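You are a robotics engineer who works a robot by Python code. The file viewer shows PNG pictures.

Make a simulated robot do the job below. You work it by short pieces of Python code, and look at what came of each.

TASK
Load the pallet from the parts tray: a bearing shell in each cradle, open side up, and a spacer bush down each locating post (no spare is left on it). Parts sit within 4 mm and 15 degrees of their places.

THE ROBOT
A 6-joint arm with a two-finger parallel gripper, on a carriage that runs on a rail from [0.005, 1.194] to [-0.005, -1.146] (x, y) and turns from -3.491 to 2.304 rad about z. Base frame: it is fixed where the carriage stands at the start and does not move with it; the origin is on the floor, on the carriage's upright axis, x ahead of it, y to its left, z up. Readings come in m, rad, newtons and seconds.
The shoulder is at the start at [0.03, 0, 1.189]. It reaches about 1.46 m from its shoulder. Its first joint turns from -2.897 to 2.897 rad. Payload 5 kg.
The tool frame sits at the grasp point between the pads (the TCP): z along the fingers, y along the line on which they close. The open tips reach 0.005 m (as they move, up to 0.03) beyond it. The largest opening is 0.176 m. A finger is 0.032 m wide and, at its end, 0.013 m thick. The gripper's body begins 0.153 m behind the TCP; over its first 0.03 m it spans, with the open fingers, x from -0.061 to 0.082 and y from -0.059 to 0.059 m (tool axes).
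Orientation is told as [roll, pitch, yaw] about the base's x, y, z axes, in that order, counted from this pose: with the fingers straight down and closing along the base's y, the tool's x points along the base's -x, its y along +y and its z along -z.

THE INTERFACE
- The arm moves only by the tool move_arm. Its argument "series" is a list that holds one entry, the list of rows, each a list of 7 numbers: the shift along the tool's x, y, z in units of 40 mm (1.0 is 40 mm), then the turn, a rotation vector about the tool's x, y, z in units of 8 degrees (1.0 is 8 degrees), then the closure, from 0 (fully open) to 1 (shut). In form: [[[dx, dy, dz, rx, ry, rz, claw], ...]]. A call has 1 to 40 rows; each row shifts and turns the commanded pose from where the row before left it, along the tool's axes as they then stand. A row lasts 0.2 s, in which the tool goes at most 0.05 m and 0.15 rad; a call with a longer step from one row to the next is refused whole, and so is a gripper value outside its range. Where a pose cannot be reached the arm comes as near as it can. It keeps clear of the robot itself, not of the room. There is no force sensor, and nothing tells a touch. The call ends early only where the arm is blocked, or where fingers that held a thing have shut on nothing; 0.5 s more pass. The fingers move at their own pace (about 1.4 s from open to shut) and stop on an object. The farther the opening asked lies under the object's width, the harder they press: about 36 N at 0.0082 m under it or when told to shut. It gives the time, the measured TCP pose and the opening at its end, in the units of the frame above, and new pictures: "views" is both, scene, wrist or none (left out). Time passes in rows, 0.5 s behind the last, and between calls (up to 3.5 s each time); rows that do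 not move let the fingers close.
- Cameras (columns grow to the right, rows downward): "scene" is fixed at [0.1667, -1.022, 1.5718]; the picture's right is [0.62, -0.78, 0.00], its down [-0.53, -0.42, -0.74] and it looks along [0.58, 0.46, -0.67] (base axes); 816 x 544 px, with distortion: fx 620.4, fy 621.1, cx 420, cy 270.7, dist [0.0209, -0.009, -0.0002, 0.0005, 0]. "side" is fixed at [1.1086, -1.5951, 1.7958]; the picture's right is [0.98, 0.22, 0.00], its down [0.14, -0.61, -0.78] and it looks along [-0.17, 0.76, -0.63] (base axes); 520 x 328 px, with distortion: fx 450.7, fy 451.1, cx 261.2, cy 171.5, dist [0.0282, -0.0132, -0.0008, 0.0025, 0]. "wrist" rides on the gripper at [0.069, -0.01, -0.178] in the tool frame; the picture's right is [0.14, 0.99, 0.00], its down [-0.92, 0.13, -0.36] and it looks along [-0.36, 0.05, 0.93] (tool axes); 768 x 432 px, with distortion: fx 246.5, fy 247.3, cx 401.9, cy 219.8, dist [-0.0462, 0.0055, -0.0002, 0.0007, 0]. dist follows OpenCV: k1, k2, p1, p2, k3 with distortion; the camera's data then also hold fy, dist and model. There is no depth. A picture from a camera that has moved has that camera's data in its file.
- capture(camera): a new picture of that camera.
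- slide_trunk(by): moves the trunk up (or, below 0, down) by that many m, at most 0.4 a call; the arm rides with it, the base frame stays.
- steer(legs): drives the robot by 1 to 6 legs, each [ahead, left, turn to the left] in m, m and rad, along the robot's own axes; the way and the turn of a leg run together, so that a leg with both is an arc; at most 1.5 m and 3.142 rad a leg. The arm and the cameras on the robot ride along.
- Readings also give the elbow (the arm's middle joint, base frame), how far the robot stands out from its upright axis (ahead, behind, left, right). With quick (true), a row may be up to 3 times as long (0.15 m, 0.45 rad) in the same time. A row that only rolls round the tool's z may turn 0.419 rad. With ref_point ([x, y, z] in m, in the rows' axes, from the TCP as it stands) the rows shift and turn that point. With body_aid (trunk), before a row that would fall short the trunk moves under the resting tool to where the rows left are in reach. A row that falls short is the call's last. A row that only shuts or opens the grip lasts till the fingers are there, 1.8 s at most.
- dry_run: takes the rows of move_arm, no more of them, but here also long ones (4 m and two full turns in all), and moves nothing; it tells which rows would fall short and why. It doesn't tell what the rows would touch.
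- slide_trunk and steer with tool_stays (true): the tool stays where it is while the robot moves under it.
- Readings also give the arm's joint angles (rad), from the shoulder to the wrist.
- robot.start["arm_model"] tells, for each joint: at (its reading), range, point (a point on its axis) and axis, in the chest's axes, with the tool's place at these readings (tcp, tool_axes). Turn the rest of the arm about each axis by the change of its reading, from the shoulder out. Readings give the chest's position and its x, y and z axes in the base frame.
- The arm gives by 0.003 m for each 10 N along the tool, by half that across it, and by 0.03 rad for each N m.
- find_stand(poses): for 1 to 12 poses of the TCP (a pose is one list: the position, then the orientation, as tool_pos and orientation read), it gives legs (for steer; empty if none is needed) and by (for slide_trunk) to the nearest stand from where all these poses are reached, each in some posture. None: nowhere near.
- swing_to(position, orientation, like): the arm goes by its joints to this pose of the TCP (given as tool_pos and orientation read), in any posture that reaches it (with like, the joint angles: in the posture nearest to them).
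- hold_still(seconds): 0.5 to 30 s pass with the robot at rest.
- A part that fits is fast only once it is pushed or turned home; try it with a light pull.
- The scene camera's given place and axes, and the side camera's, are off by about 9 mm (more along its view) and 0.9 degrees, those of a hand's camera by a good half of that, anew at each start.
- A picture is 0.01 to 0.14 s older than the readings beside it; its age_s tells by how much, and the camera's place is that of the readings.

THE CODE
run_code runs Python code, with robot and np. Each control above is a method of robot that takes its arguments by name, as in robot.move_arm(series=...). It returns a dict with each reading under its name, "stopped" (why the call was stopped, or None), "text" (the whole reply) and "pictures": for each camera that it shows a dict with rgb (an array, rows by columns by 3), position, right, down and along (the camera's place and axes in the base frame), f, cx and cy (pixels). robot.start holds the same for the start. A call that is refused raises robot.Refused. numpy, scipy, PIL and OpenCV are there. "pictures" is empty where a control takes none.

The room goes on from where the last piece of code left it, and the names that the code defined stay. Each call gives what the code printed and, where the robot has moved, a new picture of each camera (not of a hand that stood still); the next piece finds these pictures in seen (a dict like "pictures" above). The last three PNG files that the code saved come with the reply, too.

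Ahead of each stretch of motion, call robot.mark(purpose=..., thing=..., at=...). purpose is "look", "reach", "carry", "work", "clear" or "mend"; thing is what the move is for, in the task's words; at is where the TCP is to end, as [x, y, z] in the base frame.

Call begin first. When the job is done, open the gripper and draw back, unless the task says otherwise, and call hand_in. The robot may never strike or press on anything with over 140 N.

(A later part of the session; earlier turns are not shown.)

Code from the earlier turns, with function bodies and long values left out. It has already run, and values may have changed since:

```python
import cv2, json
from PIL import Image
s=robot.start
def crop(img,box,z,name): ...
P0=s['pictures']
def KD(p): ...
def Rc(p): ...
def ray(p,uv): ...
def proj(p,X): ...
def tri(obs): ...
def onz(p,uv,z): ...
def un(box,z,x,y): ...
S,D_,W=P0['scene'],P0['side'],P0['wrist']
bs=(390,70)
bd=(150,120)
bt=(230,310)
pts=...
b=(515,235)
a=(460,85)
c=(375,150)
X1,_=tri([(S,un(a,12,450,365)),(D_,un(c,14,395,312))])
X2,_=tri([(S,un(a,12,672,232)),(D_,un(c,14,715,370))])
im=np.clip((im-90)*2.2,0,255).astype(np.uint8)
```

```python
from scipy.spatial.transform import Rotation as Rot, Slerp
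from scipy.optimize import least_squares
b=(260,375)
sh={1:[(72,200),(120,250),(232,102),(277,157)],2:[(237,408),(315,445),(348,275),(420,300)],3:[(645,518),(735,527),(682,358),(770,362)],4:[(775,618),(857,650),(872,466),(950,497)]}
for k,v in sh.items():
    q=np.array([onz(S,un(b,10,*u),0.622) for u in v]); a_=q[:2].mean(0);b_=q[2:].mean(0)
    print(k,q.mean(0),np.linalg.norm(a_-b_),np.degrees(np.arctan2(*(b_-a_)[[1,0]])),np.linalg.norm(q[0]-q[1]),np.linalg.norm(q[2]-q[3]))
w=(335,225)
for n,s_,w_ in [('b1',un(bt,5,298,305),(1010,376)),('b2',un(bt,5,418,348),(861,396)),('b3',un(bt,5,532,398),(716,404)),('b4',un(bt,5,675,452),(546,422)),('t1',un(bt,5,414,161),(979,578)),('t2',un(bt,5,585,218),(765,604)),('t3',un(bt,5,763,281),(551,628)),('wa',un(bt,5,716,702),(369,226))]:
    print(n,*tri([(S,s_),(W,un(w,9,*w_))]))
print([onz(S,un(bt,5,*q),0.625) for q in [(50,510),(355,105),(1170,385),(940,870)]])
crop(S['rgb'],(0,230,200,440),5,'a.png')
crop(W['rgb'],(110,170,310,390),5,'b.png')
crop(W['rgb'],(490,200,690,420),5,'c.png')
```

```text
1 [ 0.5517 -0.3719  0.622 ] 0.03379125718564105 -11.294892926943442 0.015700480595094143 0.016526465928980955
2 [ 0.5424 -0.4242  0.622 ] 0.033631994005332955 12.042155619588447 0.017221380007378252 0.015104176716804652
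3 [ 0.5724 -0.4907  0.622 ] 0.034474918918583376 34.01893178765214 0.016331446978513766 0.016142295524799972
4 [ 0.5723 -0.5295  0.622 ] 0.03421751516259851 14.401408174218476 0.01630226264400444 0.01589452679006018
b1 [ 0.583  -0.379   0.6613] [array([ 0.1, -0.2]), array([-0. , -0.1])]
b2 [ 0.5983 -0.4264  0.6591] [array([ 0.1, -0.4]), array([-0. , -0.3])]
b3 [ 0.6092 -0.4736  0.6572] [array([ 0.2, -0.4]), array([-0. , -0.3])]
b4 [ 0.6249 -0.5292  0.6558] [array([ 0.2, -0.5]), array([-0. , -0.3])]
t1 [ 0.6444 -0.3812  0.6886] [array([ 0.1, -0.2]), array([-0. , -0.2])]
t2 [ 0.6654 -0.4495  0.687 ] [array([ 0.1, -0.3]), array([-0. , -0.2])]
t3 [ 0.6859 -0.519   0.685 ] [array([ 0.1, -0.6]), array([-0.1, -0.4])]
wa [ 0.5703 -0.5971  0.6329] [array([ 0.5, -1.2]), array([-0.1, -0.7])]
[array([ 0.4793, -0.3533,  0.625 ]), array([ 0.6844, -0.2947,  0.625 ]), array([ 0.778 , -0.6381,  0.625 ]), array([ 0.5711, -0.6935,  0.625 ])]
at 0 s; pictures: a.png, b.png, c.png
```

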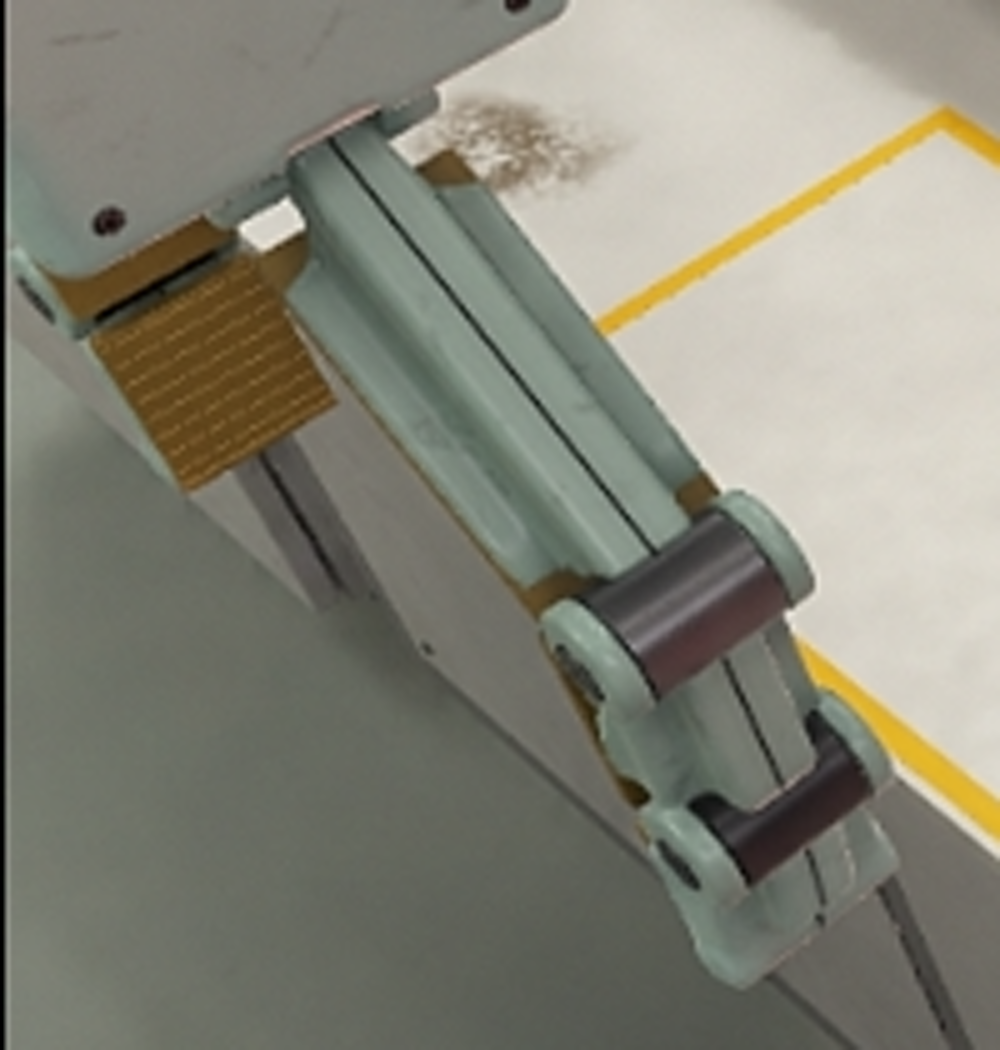

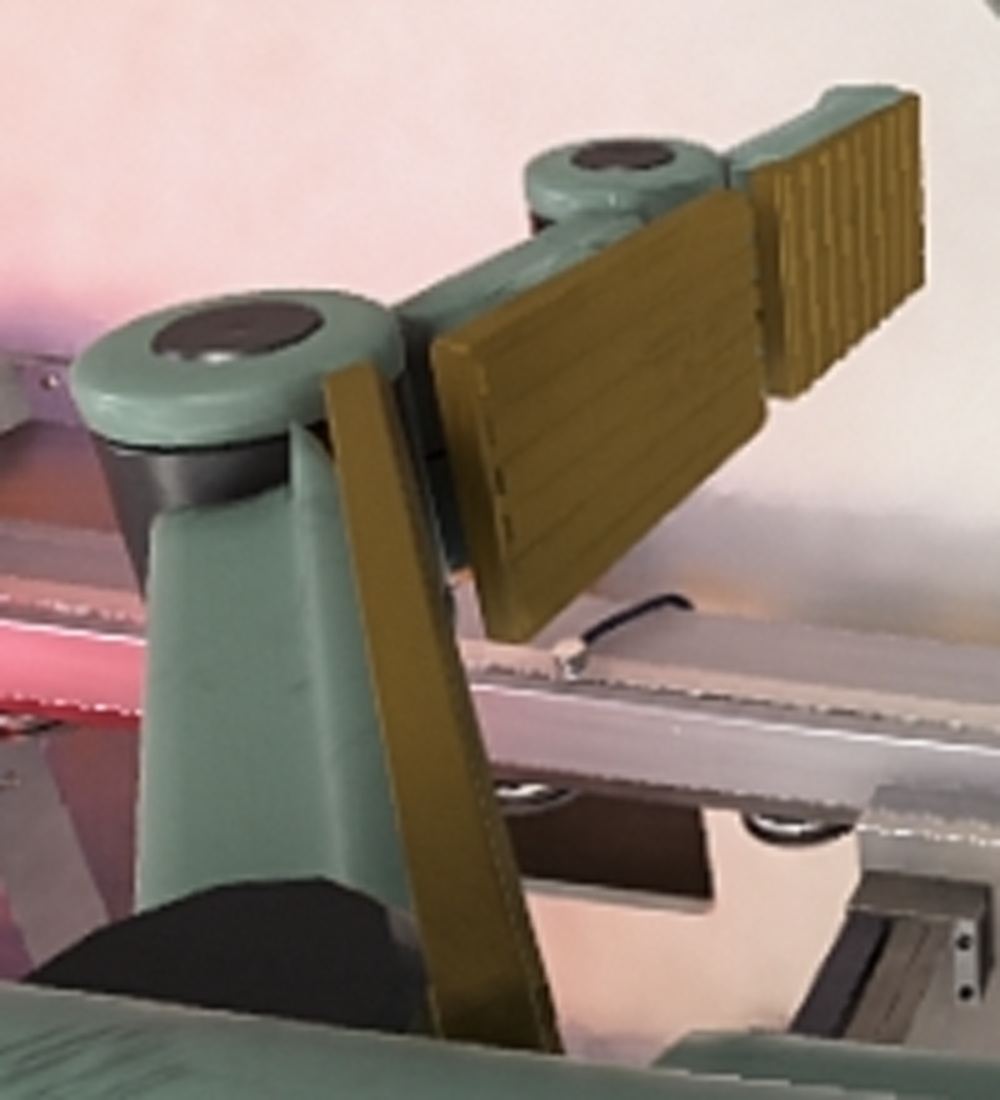

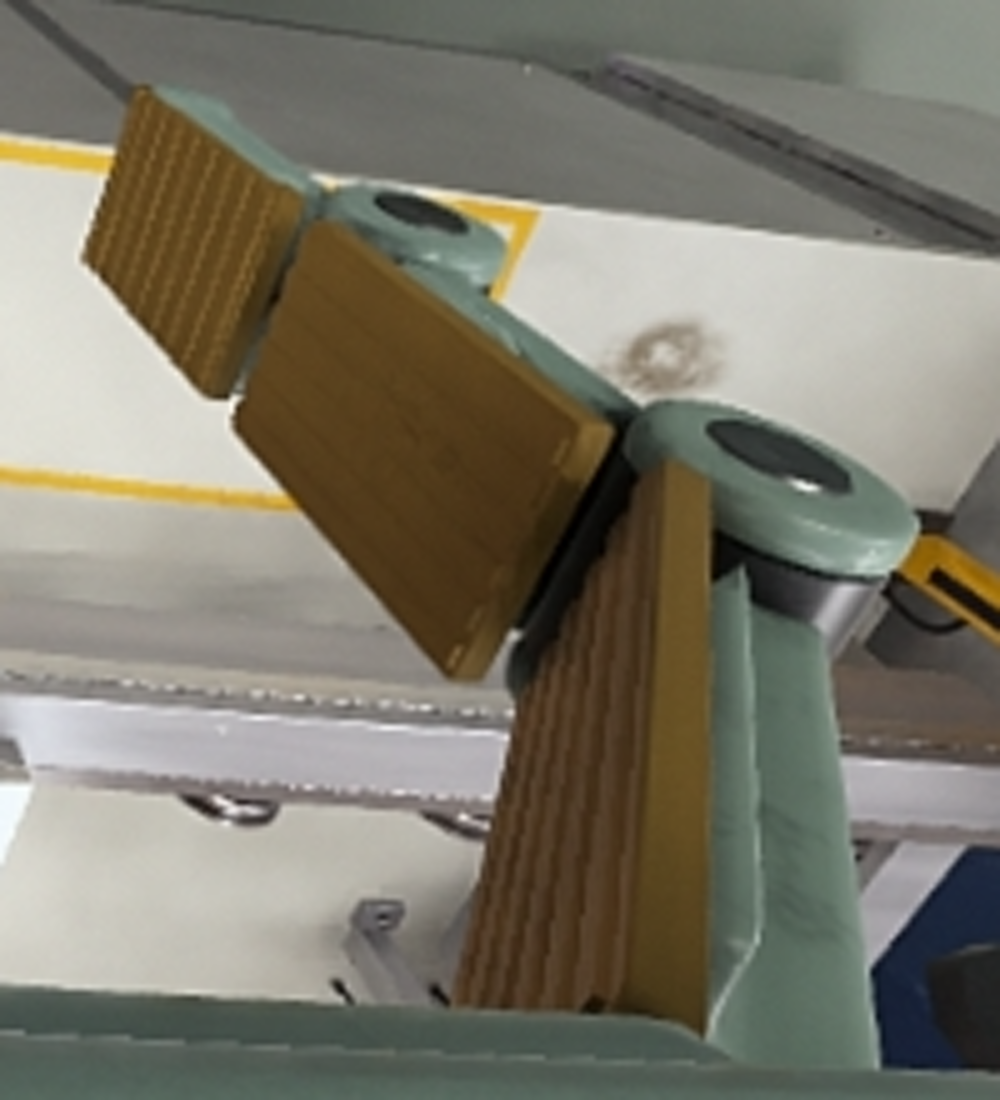

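```python
R0=np.diag([-1.,1,-1])
def Rof(rpy): return Rot.from_euler('xyz',rpy).as_matrix()@R0
def rpyof(R): return Rot.from_matrix(R@R0.T).as_euler('xyz')
def Ryaw(deg,lean=0.):
    # lean: about the tool's y (closing) axis
    return Rof([0,0,np.radians(deg)])@Rot.from_euler('y',lean,degrees=True).as_matrix()
def claw(g): return float(np.clip(1-g/0.176,0,1))
cur={'p':np.array([0.2784,-0.5576,1.1175]),'R':Rof([0,0,0]),'c':0.0}
LOG=[]
def rows_for(wps,c=None,v=0.045,w=0.14,cspan=(0,1),nmin=2):
    # wps: list of (p,R); smooth path through them with eased ends
    ps=np.array([cur['p']]+[np.array(a,float) for a,_ in wps]); Rs=[cur['R']]+[b for _,b in wps]
    seg=[max(np.linalg.norm(ps[i+1]-ps[i])/v,np.linalg.norm(Rot.from_matrix(Rs[i].T@Rs[i+1]).as_rotvec())/w,1e-3) for i in range(len(wps))]
    T=np.r_[0,np.cumsum(seg)]; L=T[-1]
    n=nmin
    while True:
        wt=np.minimum(1,np.minimum(np.arange(1,n+1),np.arange(n,0,-1))/2.5)
        if wt.sum()>=L: break
        n+=1
    ss=np.minimum(np.cumsum(wt)/wt.sum()*L,L)
    sl=Slerp(T,Rot.from_matrix(np.array(Rs)))
    c=cur['c'] if c is None else c
    rows=[];p=cur['p'];R=cur['R']
    for s_ in ss:
        q=np.array([np.interp(s_,T,ps[:,k]) for k in range(3)]);Q=sl(s_).as_matrix()
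        f=np.clip((s_/L-cspan[0])/(cspan[1]-cspan[0]),0,1)
        rows.append([float(x) for x in np.r_[R.T@(q-p)/0.04,Rot.from_matrix(R.T@Q).as_rotvec()/np.radians(8),cur['c']+(c-cur['c'])*f]])
        p,R=q,Q
    return rows,p,R,c
def report(r):
    print({k:r[k] for k in ('stopped','clock','tool_pos','orientation','finger_gap','joint angles','chest position')})
    print(' cmd',cur['p'],rpyof(cur['R']),'err mm',(np.array(r['tool_pos'])-cur['p'])*1e3)
def go(wps,c=None,views='both',**kw):
    rows,p,R,c=rows_for(wps,c,**kw)
    r=robot.move_arm(series=[rows],views=views) if views else robot.move_arm(series=[rows])
    cur.update(p=p,R=R,c=c); report(r)
    LOG.append(dict(r=r,p=p.copy(),R=R.copy(),c=c)); print(' log',len(LOG)-1,'rows',len(rows))
    return r
def dry(wps,c=None,**kw):
    rows,p,R,c=rows_for(wps,c,**kw); print(len(rows),robot.dry_run(series=[rows])['text'])
def bez(ctrl,R1,n=12,rspan=(0,1)):
    from math import comb
    C=np.array([cur['p']]+[np.array(c,float) for c in ctrl]);m=len(C)-1
    sl=Slerp([0,1],Rot.from_matrix(np.array([cur['R'],R1])))
    ts=np.linspace(0,1,n+1)
    Pp=np.array([sum(comb(m,i)*t**i*(1-t)**(m-i)*C[i] for i in range(m+1)) for t in ts])
    L=np.r_[0,np.cumsum(np.linalg.norm(np.diff(Pp,axis=0),axis=1))];L/=L[-1]
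    return [(Pp[i],sl(np.clip((L[i]-rspan[0])/(rspan[1]-rspan[0]),0,1)).as_matrix()) for i in range(1,n+1)]
wp=bez([[0.46,-0.48,1.10],[0.52,-0.45,0.98]],Ryaw(-78))
dry(wp,claw(0.055))
robot.mark(purpose='reach',thing='bearing shell',at=[0.535,-0.432,0.67])
r=go(wp,claw(0.055))
print(r['pictures'].keys())
```

```text
12 every row is in reach
{'stopped': None, 'clock': 2.9, 'tool_pos': [0.5201, -0.4497, 0.9793], 'orientation': [-0.005, 0.002, -1.365], 'finger_gap': 0.0549, 'joint angles': [0.74, 0.593, 0.0, 2.046, -0.007, 0.51, 0.63], 'chest position': [0.001, -0.0001, 1.1893]}
 cmd [ 0.52 -0.45  0.98] [ 0.      0.     -1.3614] err mm [ 0.1  0.3 -0.7]
 log 0 rows 12
dict_keys(['scene', 'wrist'])
at 3 s; pictures: scene, wrist, side
```

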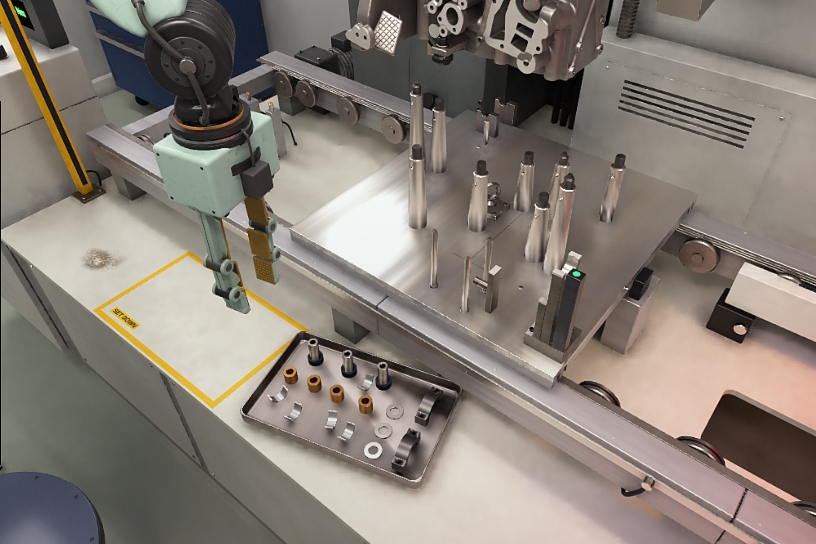

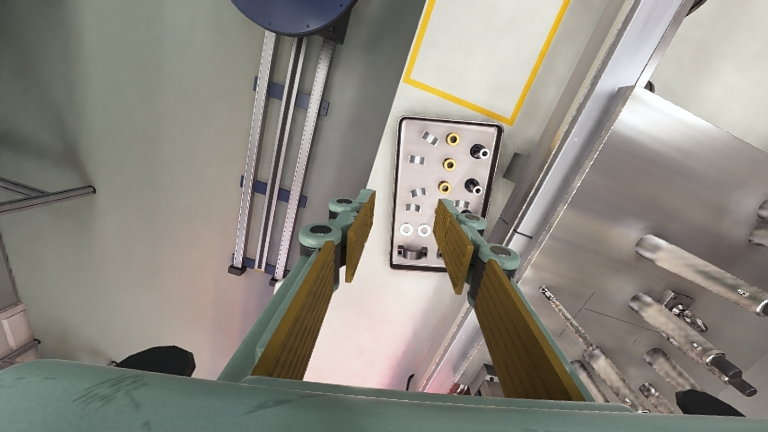

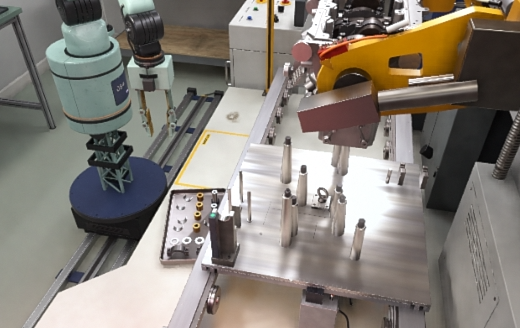

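```python
P1=dict(seen); r1=LOG[0]['r']
def grid(img,box,z,name,pts=None,step=10,gain=None):
    x0,y0,x1,y1=box
    im=img[y0:y1,x0:x1]
    if gain: im=(255*(im/255.)**gain).astype(np.uint8)
    im=cv2.resize(im,None,fx=z,fy=z,interpolation=cv2.INTER_CUBIC).copy()
    for x in range((x0//step+1)*step,x1,step):
        X=int((x-x0+.5)*z);cv2.line(im,(X,0),(X,8),(255,0,0),1);cv2.putText(im,str(x),(X-12,20),0,0.38,(255,0,0),1)
    for y in range((y0//step+1)*step,y1,step):
        Y=int((y-y0+.5)*z);cv2.line(im,(0,Y),(8,Y),(255,0,0),1);cv2.putText(im,str(y),(10,Y+4),0,0.38,(255,0,0),1)
    if pts is not None:
        for q in pts: cv2.circle(im,(int(round((q[0]-x0+.5)*z-.5)),int(round((q[1]-y0+.5)*z-.5))),1,(0,255,255),-1)
    Image.fromarray(im).save(name); return im
grid(P1['wrist']['rgb'],(340,70,530,280),6,'a.png')
grid(P1['scene']['rgb'],(170,230,320,420),6,'b.png')
grid(P1['wrist']['rgb'],(520,200,768,420),5,'c.png')
for p,r in((W,s),(P1['wrist'],r1),(r1['pictures']['wrist'],r1)):
    R=Rof(r['orientation']);print(R.T@(p['position']-np.array(r['tool_pos'])),(R.T@Rc(p)).T)
```

```text
[ 0.0694 -0.0092 -0.1786] [[ 0.1382  0.9904  0.0003]
 [-0.922   0.1287 -0.3651]
 [-0.3616  0.0502  0.931 ]]
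[ 0.0707 -0.0101 -0.1784] [[ 0.1405  0.9901  0.0012]
 [-0.9225  0.1314 -0.3631]
 [-0.3596  0.05    0.9318]]
[ 0.0707 -0.0101 -0.1784] [[ 0.1405  0.9901  0.0012]
 [-0.9225  0.1314 -0.3631]
 [-0.3596  0.05    0.9318]]
at 3 s; pictures: a.png, b.png, c.png
```

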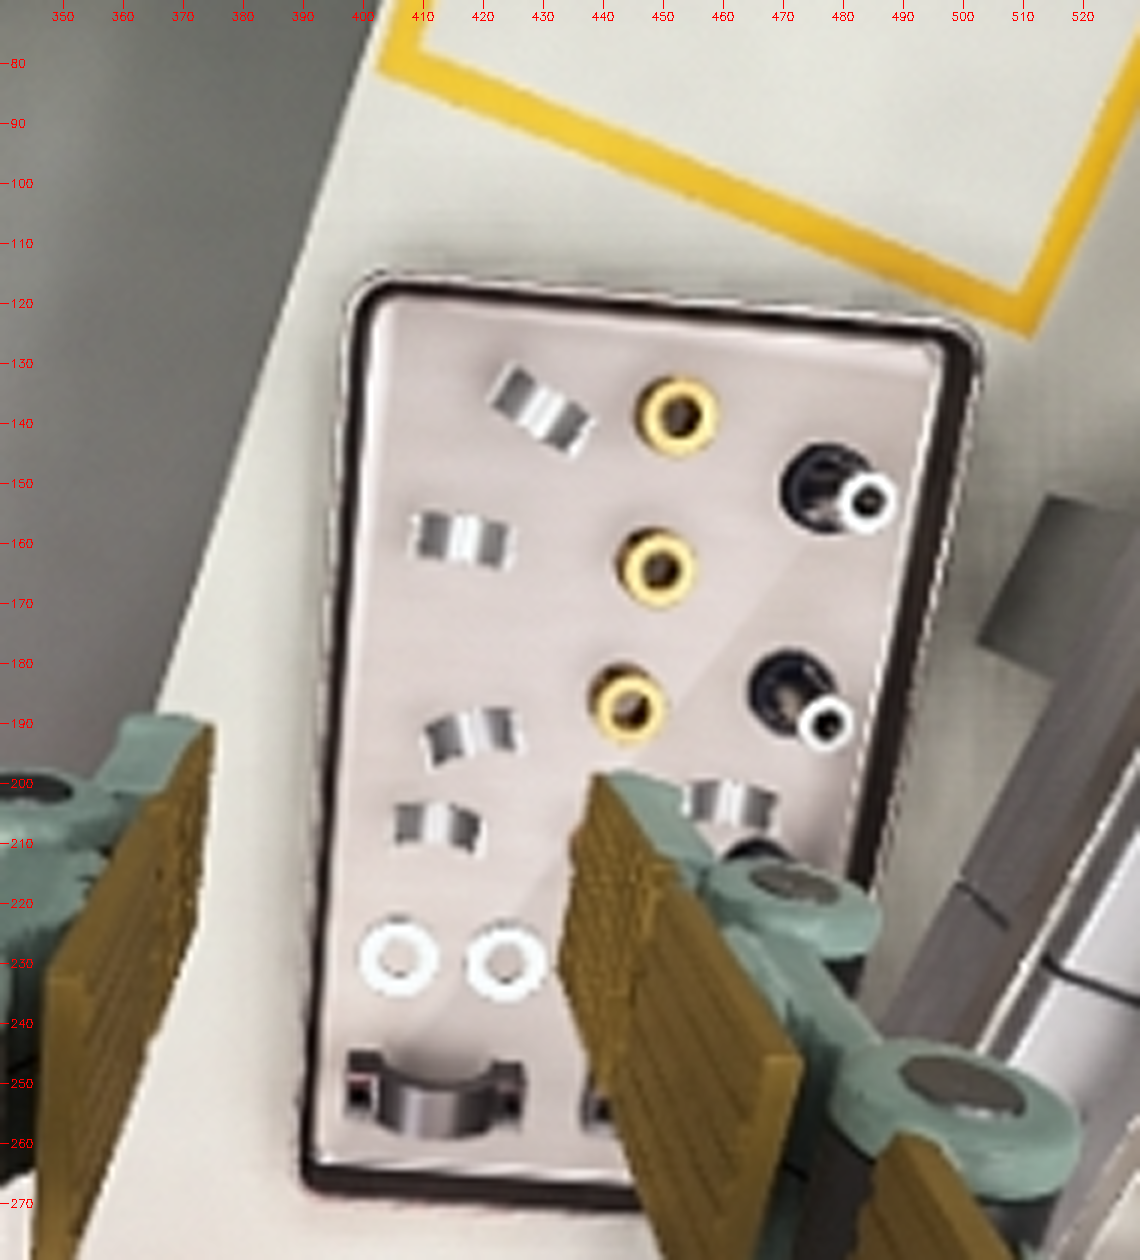

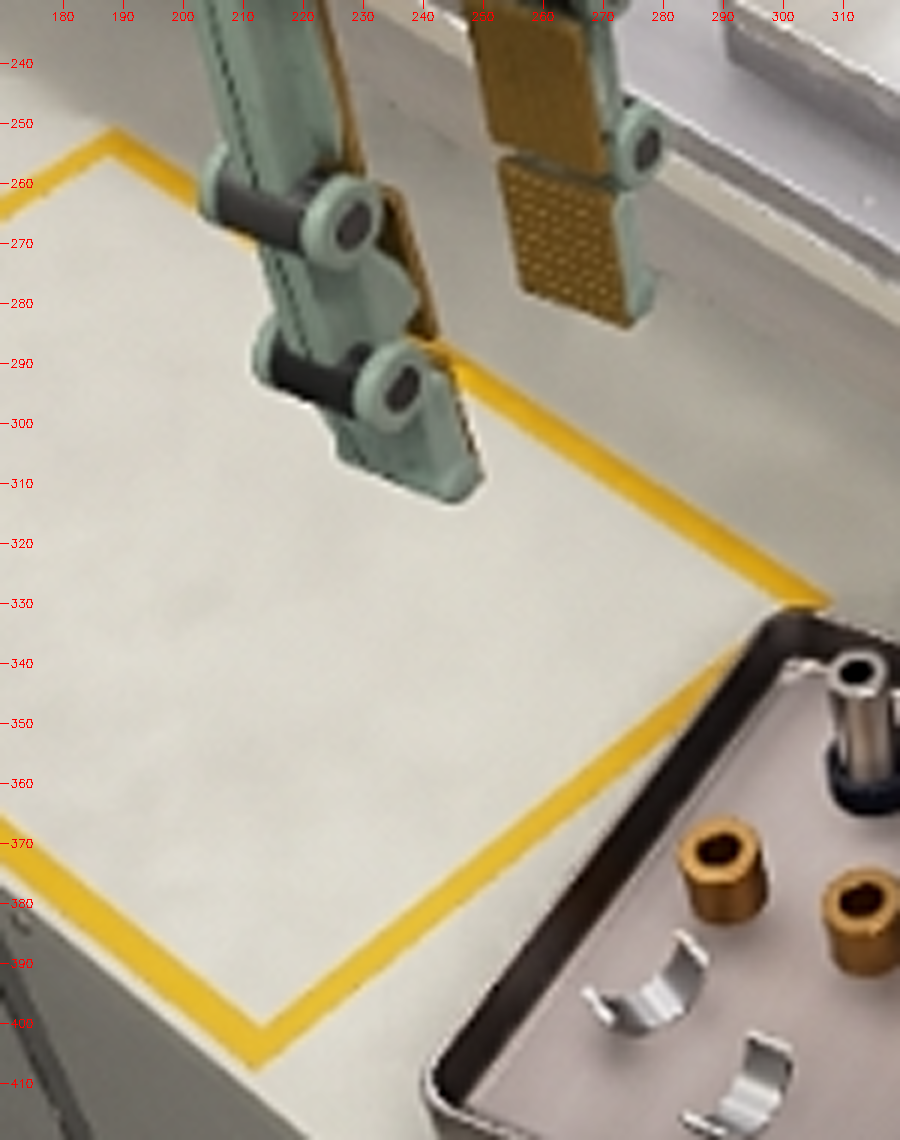

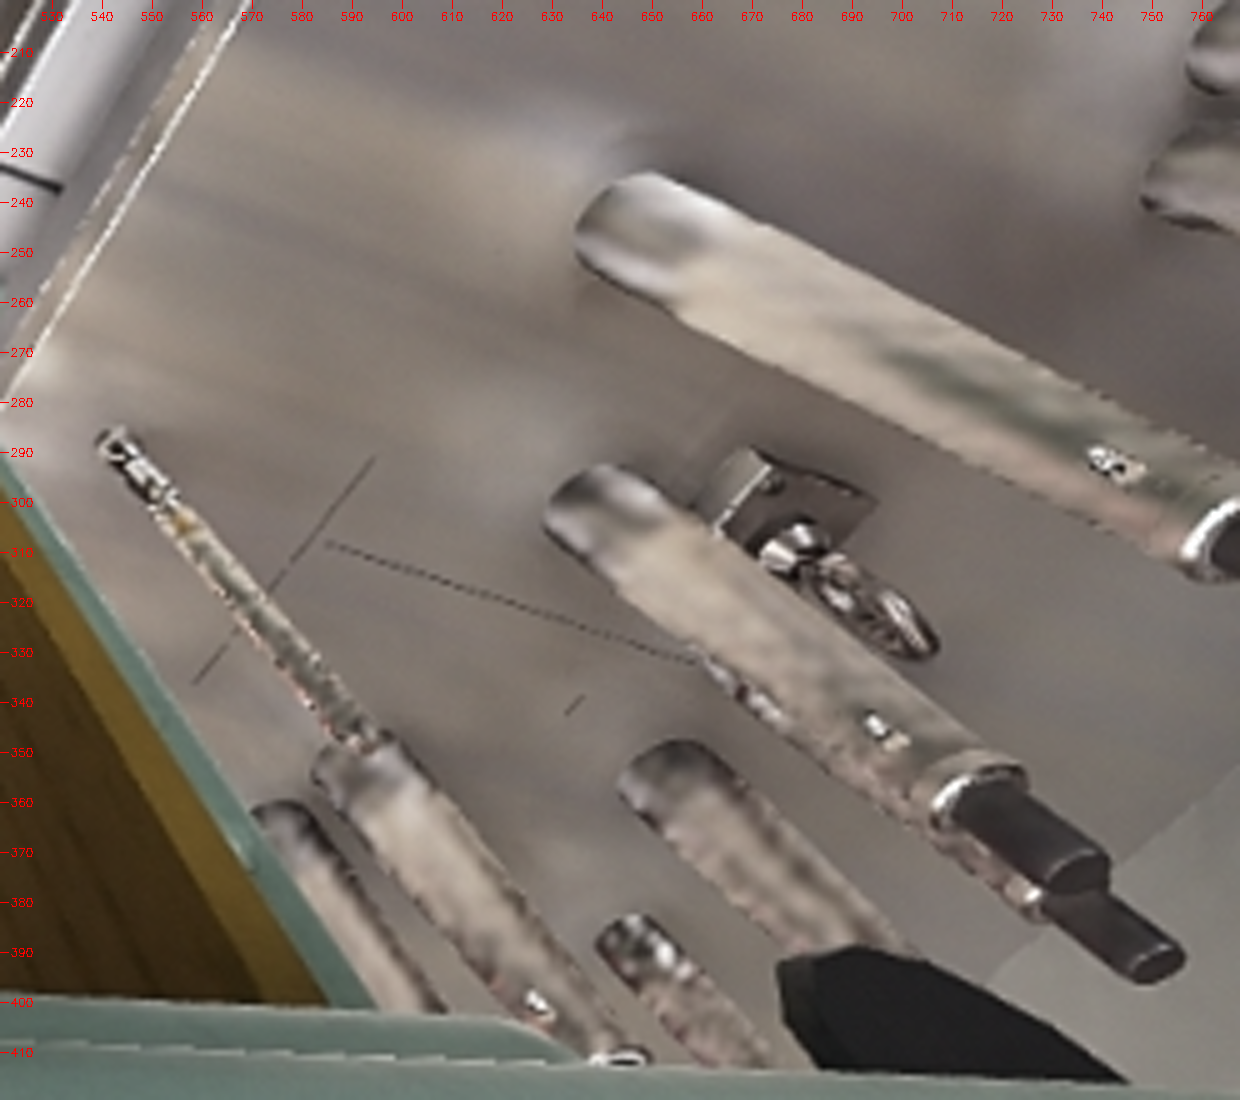

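```python
for p,P_,R in((W,np.array([0.2784,-0.5576,1.1178]),Ryaw(0)),(P1['wrist'],LOG[0]['p'],LOG[0]['R'])):
    print(p['position'],R.T@(p['position']-P_),(R.T@Rc(p)).T)
grid(W['rgb'],(440,210,620,310),6,'a.png')
grid(P1['side']['rgb'],(125,90,265,200),8,'b.png')
grid(P1['wrist']['rgb'],(320,175,490,260),8,'c.png')
```

```text
[ 0.2088 -0.5659  1.2958] [ 0.0696 -0.0083 -0.178 ] [[ 0.1382  0.9904  0.0011]
 [-0.9224  0.1291 -0.364 ]
 [-0.3607  0.0492  0.9314]]
[ 0.4967 -0.3827  1.1579] [ 0.0707 -0.0088 -0.1779] [[ 0.1369  0.9906  0.0058]
 [-0.9237  0.1298 -0.3606]
 [-0.3579  0.044   0.9327]]
at 3 s; pictures: a.png, b.png, c.png
```

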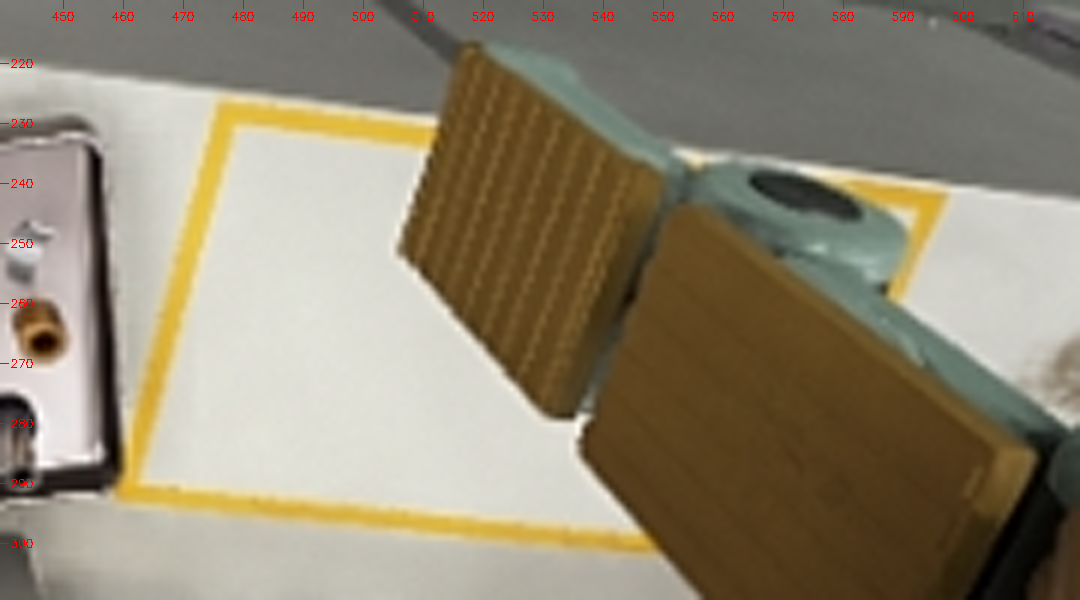

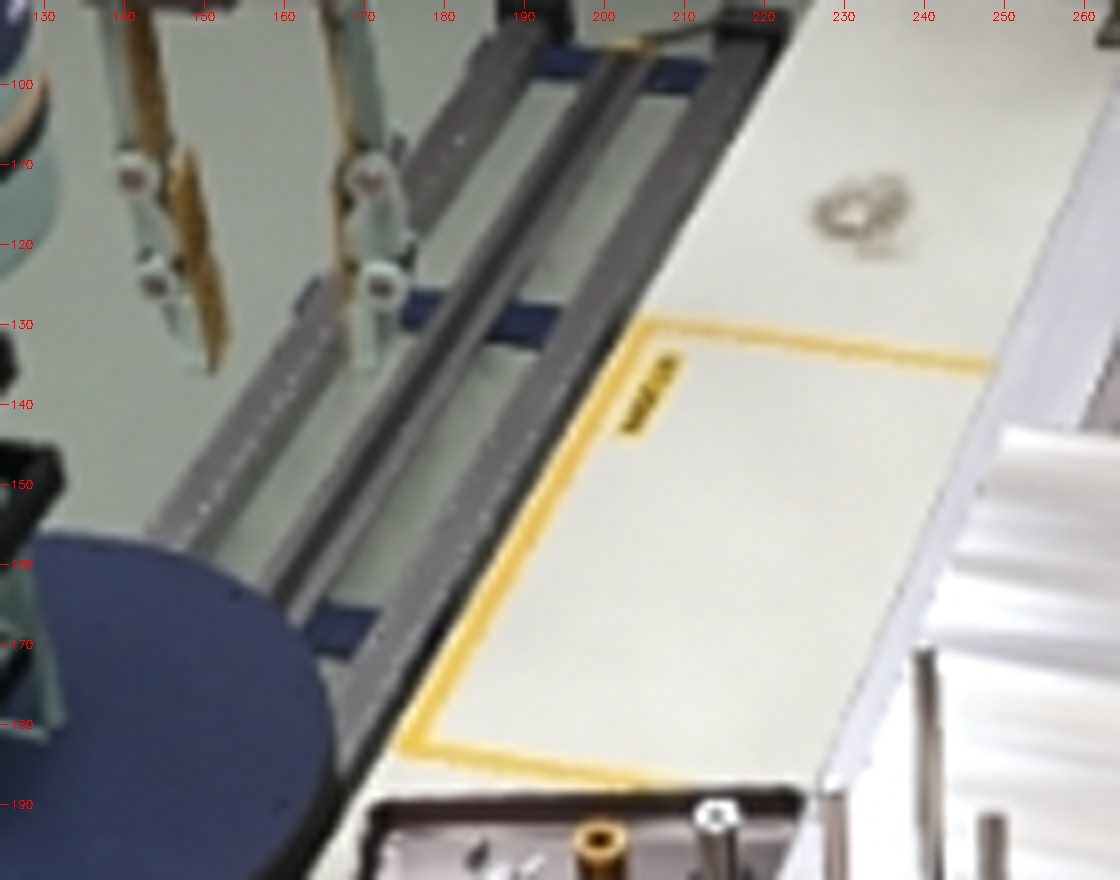

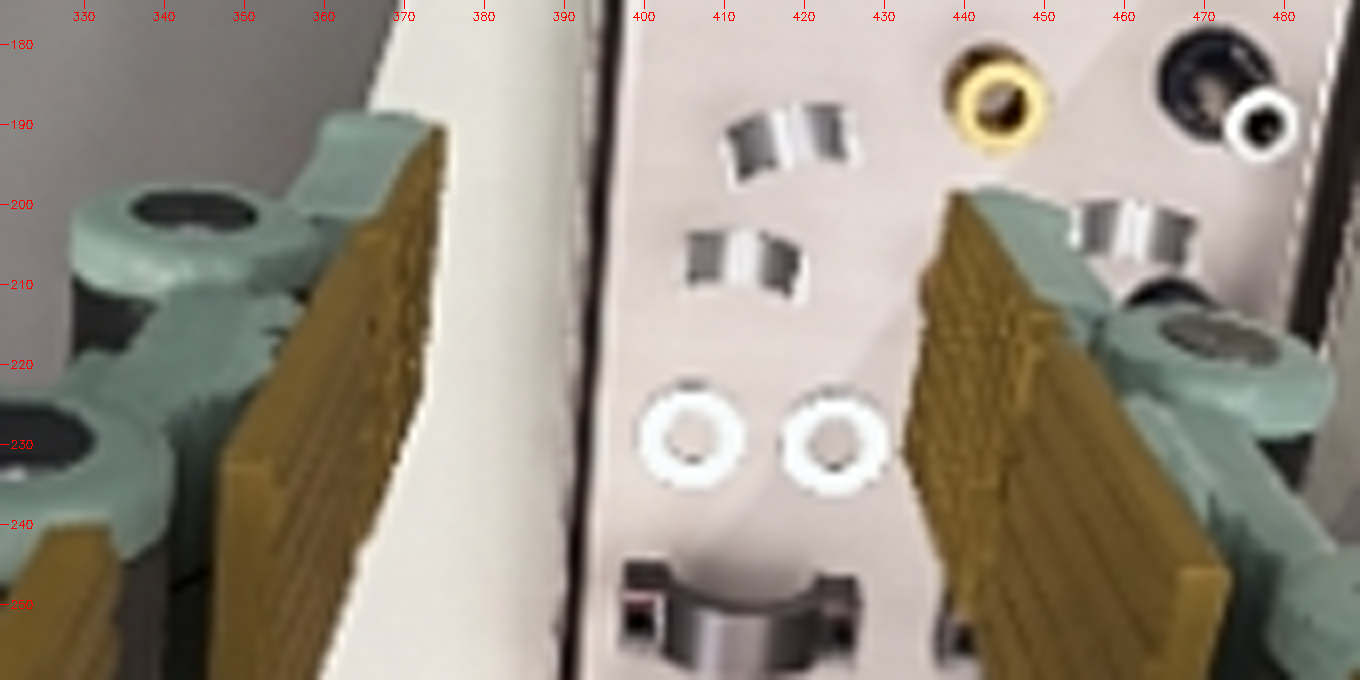

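```python
FR={}   # frame name -> dict(pic, read pose)
def addframe(n,pic,r):
    FR[n]=dict(pic=pic,p=np.array(r['tool_pos'],float),R=Rof(r['orientation']),gap=r['finger_gap'])
addframe('w0',W,s);addframe('w1',P1['wrist'],r1)
OB=[]   # (point, cam, uv, sigma)
def ob(n,cam,uv,sg=0.5): OB.append((n,cam,np.array(uv,float),sg))
for k,(a_,b_) in pts.items():
    sg=0.4 if k in('b1','b2','b3','b4','green','hole') else 0.9
    if k=='cr_far': continue
    ob(k,'S',a_,sg);ob(k,'D',b_,sg)
w=(335,225);w1=(340,70)
for n,q in dict(b1=(1010,376),b2=(861,396),b3=(716,404),b4=(546,422),t1=(979,578),t2=(765,604),t3=(551,628),wa=(369,226),wb=(395,328),wc=(409,435)).items(): ob(n,'w0',un(w,9,*q),0.4)
for n,q in dict(t1=(414,161),t2=(585,218),t3=(763,281),wa=(716,702),wb=(766,602),wc=(824,508)).items(): ob(n,'S',un(bt,5,*q),0.4)
for n,q in dict(b1=(680,417),b2=(660,569),b3=(629,707),t1=(868,502),t2=(826,723),wa=(399,958),wb=(506,962),yA=(375,70),yAi=(420,50),yB=(1031,342),yBi=(1016,295)).items(): ob(n,'w1',un(w1,6,*q),0.4)
for n,q in dict(yA=(217,100),yAi=(234,124),yBi=(141,483),yC=(948,194)).items(): ob(n,'w0',un((440,210),6,*q),0.5)
for n,q in dict(yA=(255,1071),yAi=(260,1027),yB=(836,603)).items(): ob(n,'S',un((170,230),6,*q),0.6)
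for n,q in dict(yA=(394,751),yAi=(424,738),yC=(641,316),t1=(716,815)).items(): ob(n,'D',un((125,90),8,*q),0.5)
for n,q in dict(wa=(97,483),wb=(147,481),wc=(198,481)).items(): ob(n,'D',un(bd,4,*q),0.5)
ob('yC','S',(95,311),1.0)
ob('pin3','w1',un((520,200),5,1078,872),1.0)
ob('lineA','w1',un((520,200),5,376,456),0.7);ob('lineA','S',un((415,215),9,340,343),0.7);ob('lineA','D',un(bd,4,485,323),1.5)
ob('post1bot','w1',un((520,200),5,120,448),1.2);ob('post1bot','w0',un((260,215),5,598,718),1.2)
TOB=[]  # finger-tip pad corners: (frame, cam, sx, sy, uv, sigma)
def tob(f,cam,sx,sy,uv,sg=0.7): TOB.append((f,cam,sx,sy,np.array(uv,float),sg))
tob('w0','w0',1,-1,un((110,170),5,919,94));tob('w0','w0',-1,-1,un((110,170),5,925,287))
tob('w0','w0',1,1,un((440,210),6,463,43));tob('w0','w0',-1,1,un((440,210),6,397,252))
tob('w1','w1',1,-1,un((320,175),8,446,126));tob('w1','w1',-1,-1,un((320,175),8,423,396))
tob('w1','w1',1,1,un((320,175),8,950,191));tob('w1','w1',-1,1,un((320,175),8,902,455))
tob('w1','S',1,1,un((170,230),6,521,289));tob('w1','S',-1,1,un((170,230),6,629,330))
tob('w0','S',1,1,un((0,230),5,188,493),1.);tob('w0','S',-1,1,un((0,230),5,338,403),1.)
ZEQ=[['b1','b2','b3','b4'],['t1','t2','t3'],['wa','wb','wc'],['yA','yAi','yB','yBi','yC'],['hole','lineA']]
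def rv(v): return Rot.from_rotvec(v).as_matrix()
def mk(pic,o,R):
    q=dict(pic);q.update(position=o,right=R[:,0],down=R[:,1],along=R[:,2]);return q
def fproj(pic,o,R,X):
    c=(np.atleast_2d(X)-o)@R;x=c[:,0]/c[:,2];y=c[:,1]/c[:,2];k1,k2,p1,p2,k3=pic['dist'];r2=x*x+y*y;f=1+k1*r2+k2*r2*r2
    return np.c_[pic['f']*(x*f+2*p1*x*y+p2*(r2+2*x*x))+pic['cx'],pic['fy']*(y*f+p1*(r2+2*y*y)+2*p2*x*y)+pic['cy']]
EXTRA=[]
def BA(verbose=True):
    global CAM,PT,MOUNT,TIP,POSE,PW
    fn=list(FR)
    mp=np.mean([f['R'].T@(f['pic']['position']-f['p']) for f in FR.values()]+[[0.069,-0.01,-0.178]]*3,0)
    mR=Rot.from_matrix(np.array([f['R'].T@Rc(f['pic']) for f in FR.values()])).mean().as_matrix()
    base={'S':S,'D':D_,**{n:FR[n]['pic'] for n in fn}}
    names=[n for n in dict.fromkeys(o[0] for o in OB) if sum(o[0]==n for o in OB)>1]
    X0=np.array([tri([(base[o[1]],o[2]) for o in OB if o[0]==n])[0] for n in names])
    tf=list(dict.fromkeys(t[0] for t in TOB))
    obs=[o for o in OB if o[0] in names]
    byc={c:(np.array([names.index(o[0]) for o in obs if o[1]==c],int),np.array([o[2] for o in obs if o[1]==c]),np.array([o[3] for o in obs if o[1]==c])) for c in base if any(o[1]==c for o in obs)}
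    nf=len(fn);i0=18+6*nf;i1=i0+len(tf)+2
    def unpack(x):
        cam={'S':(S['position']+x[0:3],rv(x[3:6])@Rc(S)),'D':(D_['position']+x[6:9],rv(x[9:12])@Rc(D_))}
        M=(mp+x[12:15],rv(x[15:18])@mR);pose={}
        for i,n in enumerate(fn):
            d=x[18+6*i:24+6*i];f=FR[n]
            R2=Rc(f['pic'])@mR.T;p2=f['pic']['position']-R2@mp
            p=(f['p']+p2)/2+d[:3];R=rv(d[3:])@rv(0.5*Rot.from_matrix(R2@f['R'].T).as_rotvec())@f['R']
            pose[n]=(p,R);cam[n]=(p+R@M[0],R@M[1])
        return cam,M,pose,dict(zip(tf,x[i0:i1-2])),x[i1-2:i1],x[i1:].reshape(-1,3)
    def res(x,show=False):
        cam,M,pose,tip,pw,X=unpack(x)
        r=[x[0:3]/.006,x[3:6]/.009,x[6:9]/.006,x[9:12]/.009,x[12:15]/.003,x[15:18]/.005,(x[18:i0].reshape(-1,6)/np.array([.0004]*3+[.0012]*3)).ravel(),[(pw[0]-.0155)/.0007,pw[1]/.0005]]
        for c,(ix,uv,sg) in byc.items():
            e=fproj(base[c],*cam[c],X[ix])-uv;r.append((e/sg[:,None]).ravel())
            if show: print(c,'rms',np.sqrt((e**2).mean()).round(2),[(names[i],ee.round(1)) for i,ee,g in zip(ix,e,sg) if np.abs(ee).max()>2*g])
        for f,c,sx,sy,uv,sg in TOB:
            p,R=pose[f];e=fproj(base[c],*cam[c],p+R@np.array([sx*pw[0],sy*(FR[f]['gap']/2+pw[1]),tip[f]]))[0]-uv;r.append(e/sg)
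            if show and np.abs(e).max()>1: print('tip',f,c,sx,sy,e.round(1))
        for g in ZEQ:
            z=np.array([X[names.index(n),2] for n in g if n in names])
            if len(z)>1: r.append((z-z.mean())/.0003)
        D=dict(zip(names,X))
        for f in EXTRA: r.append(np.atleast_1d(f(D)))
        return np.concatenate(r)
    x0=np.r_[np.zeros(i0),[0.02]*len(tf),0.0155,0,X0.ravel()]
    sol=least_squares(res,x0,x_scale=0.001,loss='soft_l1',f_scale=2)
    cam,MOUNT,POSE,TIP,PW,X=unpack(sol.x);res(sol.x,True)
    sd=np.sqrt(np.diag(np.linalg.inv(sol.jac.T@sol.jac)))
    CAM={c:mk(base[c],*cam[c]) for c in cam};PT=dict(zip(names,X))
    print('corr',sol.x[:18].reshape(3,6),'sd mount',sd[12:18]);print('tip',TIP,sd[i0:i1],PW)
    if verbose:
        for n,X_,e in zip(names,X,sd[i1:].reshape(-1,3)):
            if verbose is True or n in verbose: print(n,X_,(e*1e3).round(1))
BA()
```

```text
S rms 0.34 []
D rms 0.18 []
w0 rms 0.21 []
w1 rms 0.21 []
corr [[ 0.0016 -0.0057  0.0047 -0.0055  0.0043 -0.0087]
 [ 0.      0.005   0.0026 -0.0016 -0.0044 -0.0001]
 [ 0.0025 -0.0026  0.0018 -0.0024  0.001   0.0064]] sd mount [0.0006 0.0005 0.0028 0.0018 0.0022 0.0022]
tip {'w0': np.float64(0.006209630682889254), 'w1': np.float64(0.030926652646555912)} [0.0029 0.0031 0.0002 0.0003] [0.0159 0.0001]
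post1top [ 0.8163 -0.55    0.926 ] [2.7 2.6 4.3]
post1bot [ 0.8168 -0.5512  0.8004] [2.2 1.6 4.1]
post2top [ 0.802  -0.628   0.9176] [2.6 2.4 4.2]
post3top [ 0.8624 -0.6295  0.9181] [2.7 2.4 4.2]
post3bot [ 0.862  -0.6297  0.7992] [2.8 2.5 4.7]
green [ 0.8097 -0.8052  0.9795] [1.9 1.7 3.3]
hole [ 0.9086 -0.6767  0.7998] [1.8 1.6 3.7]
b1 [ 0.5998 -0.3725  0.629 ] [1.  1.2 4.3]
b2 [ 0.6139 -0.4226  0.6289] [1.  1.1 4.2]
b3 [ 0.6235 -0.4726  0.6289] [1.1 1.  4.2]
b4 [ 0.6391 -0.5308  0.6289] [1.2 1.1 4.2]
pin [ 1.1879 -0.7042  0.945 ] [3.5 2.8 4.3]
pin2 [ 0.9388 -0.4158  0.9771] [3.2 3.2 4.4]
pin3 [ 1.0047 -0.5149  0.9496] [2.6 1.7 3.4]
pin4 [ 0.9847 -0.6955  1.0085] [3.  2.4 3.9]
pin5 [ 0.997  -0.6513  0.9428] [3.  2.5 4.1]
t1 [ 0.6619 -0.3769  0.6604] [1.2 1.2 4.2]
t2 [ 0.6816 -0.4486  0.6605] [1.3 1.1 4.2]
t3 [ 0.7011 -0.5213  0.6605] [1.5 1.2 4.3]
wa [ 0.5804 -0.6011  0.608 ] [1.  1.  4.2]
wb [ 0.6215 -0.5884  0.6079] [1.1 1.  4.2]
wc [ 0.6651 -0.5791  0.6079] [1.3 1.1 4.2]
yA [ 0.4645 -0.3044  0.6018] [1.1 1.5 4.7]
yAi [ 0.4764 -0.2932  0.6019] [1.1 1.6 4.7]
yB [ 0.7123 -0.3062  0.6019] [1.7 1.6 4.7]
yBi [ 0.7001 -0.2937  0.6019] [1.7 1.7 4.7]
yC [0.4659 0.1004 0.6019] [2.  3.5 4.7]
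lineA [ 0.9104 -0.5247  0.7998] [2.2 1.5 3.7]
at 3 s; pictures: none, as the robot has not moved
```

```python
b=(260,375)
w1s={1:[(487,402),(515,365),(575,455),(594,418)],2:[(410,557),(415,510),(509,572),(516,523)],3:[(431,768),(421,728),(522,750),(517,703)],4:[(392,842),(393,801),(480,856),(486,817)]}
for k in sh:
    a_=tri([(CAM['S'],un(b,10,*np.mean(sh[k][:2],0))),(CAM['w1'],un(w1,6,*np.mean(w1s[k][:2],0)))])
    b_=tri([(CAM['S'],un(b,10,*np.mean(sh[k][2:],0))),(CAM['w1'],un(w1,6,*np.mean(w1s[k][2:],0)))])
    d=b_[0]-a_[0];print(k,a_,b_,(a_[0]+b_[0])/2,np.linalg.norm(d),np.degrees(np.arctan2(d[1],d[0])))
print(robot.find_stand(poses=[[0.832,-0.776,1.06,0,0,-1.57],[0.832,-0.75,0.93,0,0,-1.57],[0.548,-0.432,0.64,0,0,-1.36],[0.60,-0.37,0.64,0,0,-1.36],[0.862,-0.63,0.84,0,0,0]])['text'])
```

```text
1 (array([ 0.5385, -0.3831,  0.6218]), [array([ 0.2, -0.1]), array([-0.1, -0.1])]) (array([ 0.572 , -0.3897,  0.6211]), [array([ 0.3, -0.1]), array([-0.2, -0.2])]) [ 0.5553 -0.3864  0.6215] 0.03414802134607495 -11.016688251935948
2 (array([ 0.5282, -0.4412,  0.6212]), [array([-0.4,  0.2]), array([0.2, 0.2])]) (array([ 0.5628, -0.4337,  0.6194]), [array([ 0.1, -0.1]), array([-0.1, -0.1])]) [ 0.5455 -0.4374  0.6203] 0.0354259007479875 12.252297217825781
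3 (array([ 0.5601, -0.5134,  0.6201]), [array([-0.4,  0.3]), array([0.3, 0.3])]) (array([ 0.5897, -0.4941,  0.6191]), [array([-0.2,  0.1]), array([0.1, 0.1])]) [ 0.5749 -0.5038  0.6196] 0.03539278546896257 33.16063317041658
4 (array([ 0.5584, -0.5455,  0.6176]), [array([-0.5,  0.3]), array([0.3, 0.3])]) (array([ 0.5918, -0.5386,  0.6196]), [array([-0.,  0.]), array([0., 0.])]) [ 0.5751 -0.542   0.6186] 0.034209512719769956 11.699528910845293
legs: [[-0.0017, -0.3792, 0.0]]
by: 0.0
at 3 s; pictures: scene, wrist, side
```

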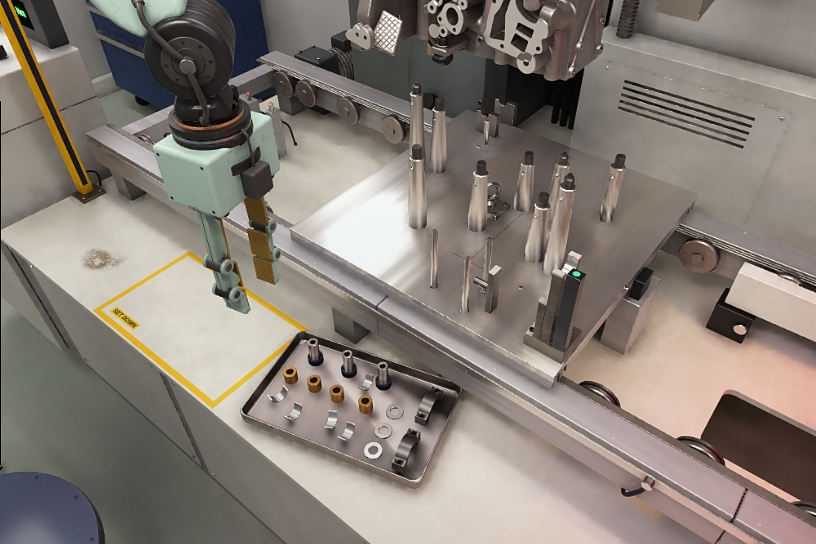

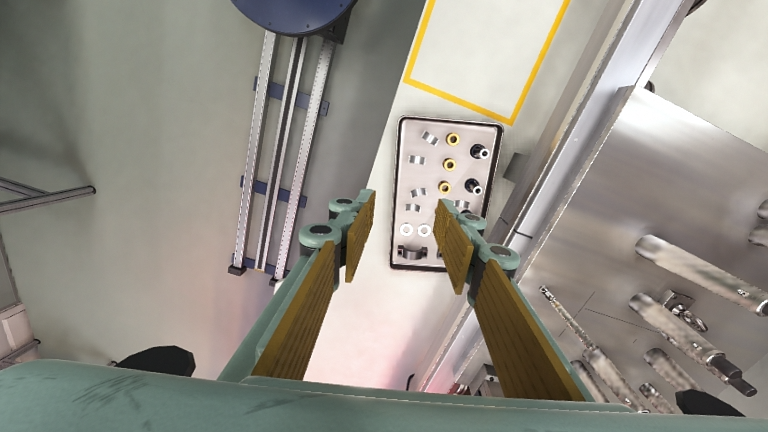

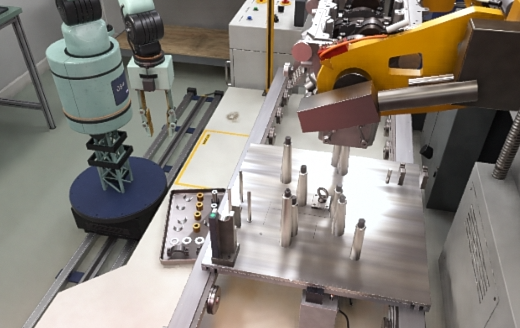

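```python
robot.mark(purpose='reach',thing='bearing shell',at=[0.5455,-0.4374,0.646])
r=robot.steer(legs=[[-0.0016,-0.36,0.0]],tool_stays=True)
print(r['text'])
cur['p']=np.array(r['tool_pos']);cur['R']=Rof(r['orientation'])
wp=bez([[0.5455,-0.4374,0.80],[0.5455,-0.4374,0.685]],Ryaw(-77.8))
dry(wp,claw(0.047))
```

```text
clock: 10.5
tool_pos: [0.521, -0.4491, 0.9798]
orientation: [-0.004, 0.001, -1.36]
finger_gap: 0.0549
joint angles: [0.182, 0.456, 0.0, 2.405, 0.0, 0.283, 1.18]
elbow: [0.3526, -0.4178, 1.7534]
trunk travel left (down, up): [-0.156, 0.194]
robot x, y, heading: [0.0002, -0.3605, 0.003]
stands out: [0.587, 0.247, 1.785, 1.017]
chest position: [-0.0019, -0.3608, 1.1894]
chest axes: [[1.0, 0.0024, 0.0001], [-0.0024, 1.0, 0.0], [-0.0001, 0.0, 1.0]]
9 every row is in reach
at 11 s; pictures: scene, wrist, side
```

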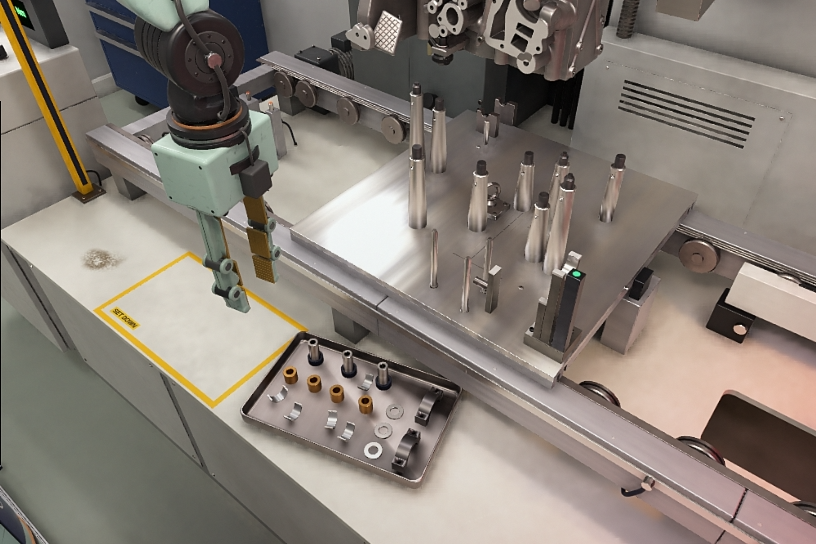

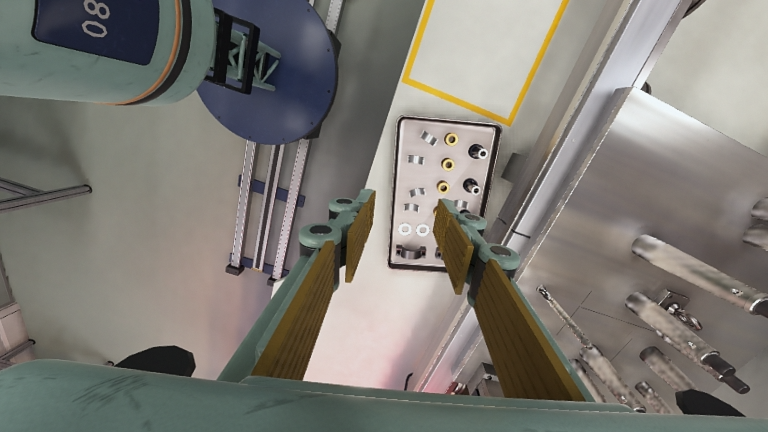

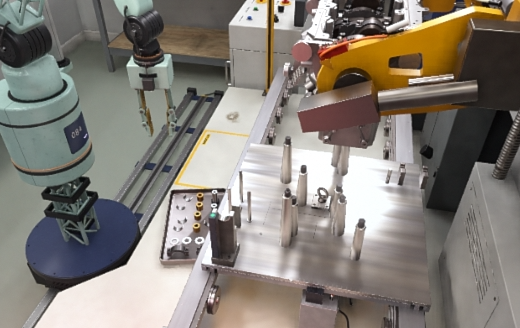

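```python
P2=dict(seen);r2=r
r=go(wp,claw(0.047))
```

```text
{'stopped': None, 'clock': 12.9, 'tool_pos': [0.5458, -0.4382, 0.6856], 'orientation': [0.002, 0.003, -1.36], 'finger_gap': 0.0455, 'joint angles': [0.152, 1.025, 0.0, 2.332, -0.007, -0.218, 1.216], 'chest position': [-0.0016, -0.3608, 1.1894]}
 cmd [ 0.5455 -0.4374  0.685 ] [ 0.      0.     -1.3579] err mm [ 0.3 -0.8  0.6]
 log 1 rows 9
at 13 s; pictures: scene, wrist, side
```

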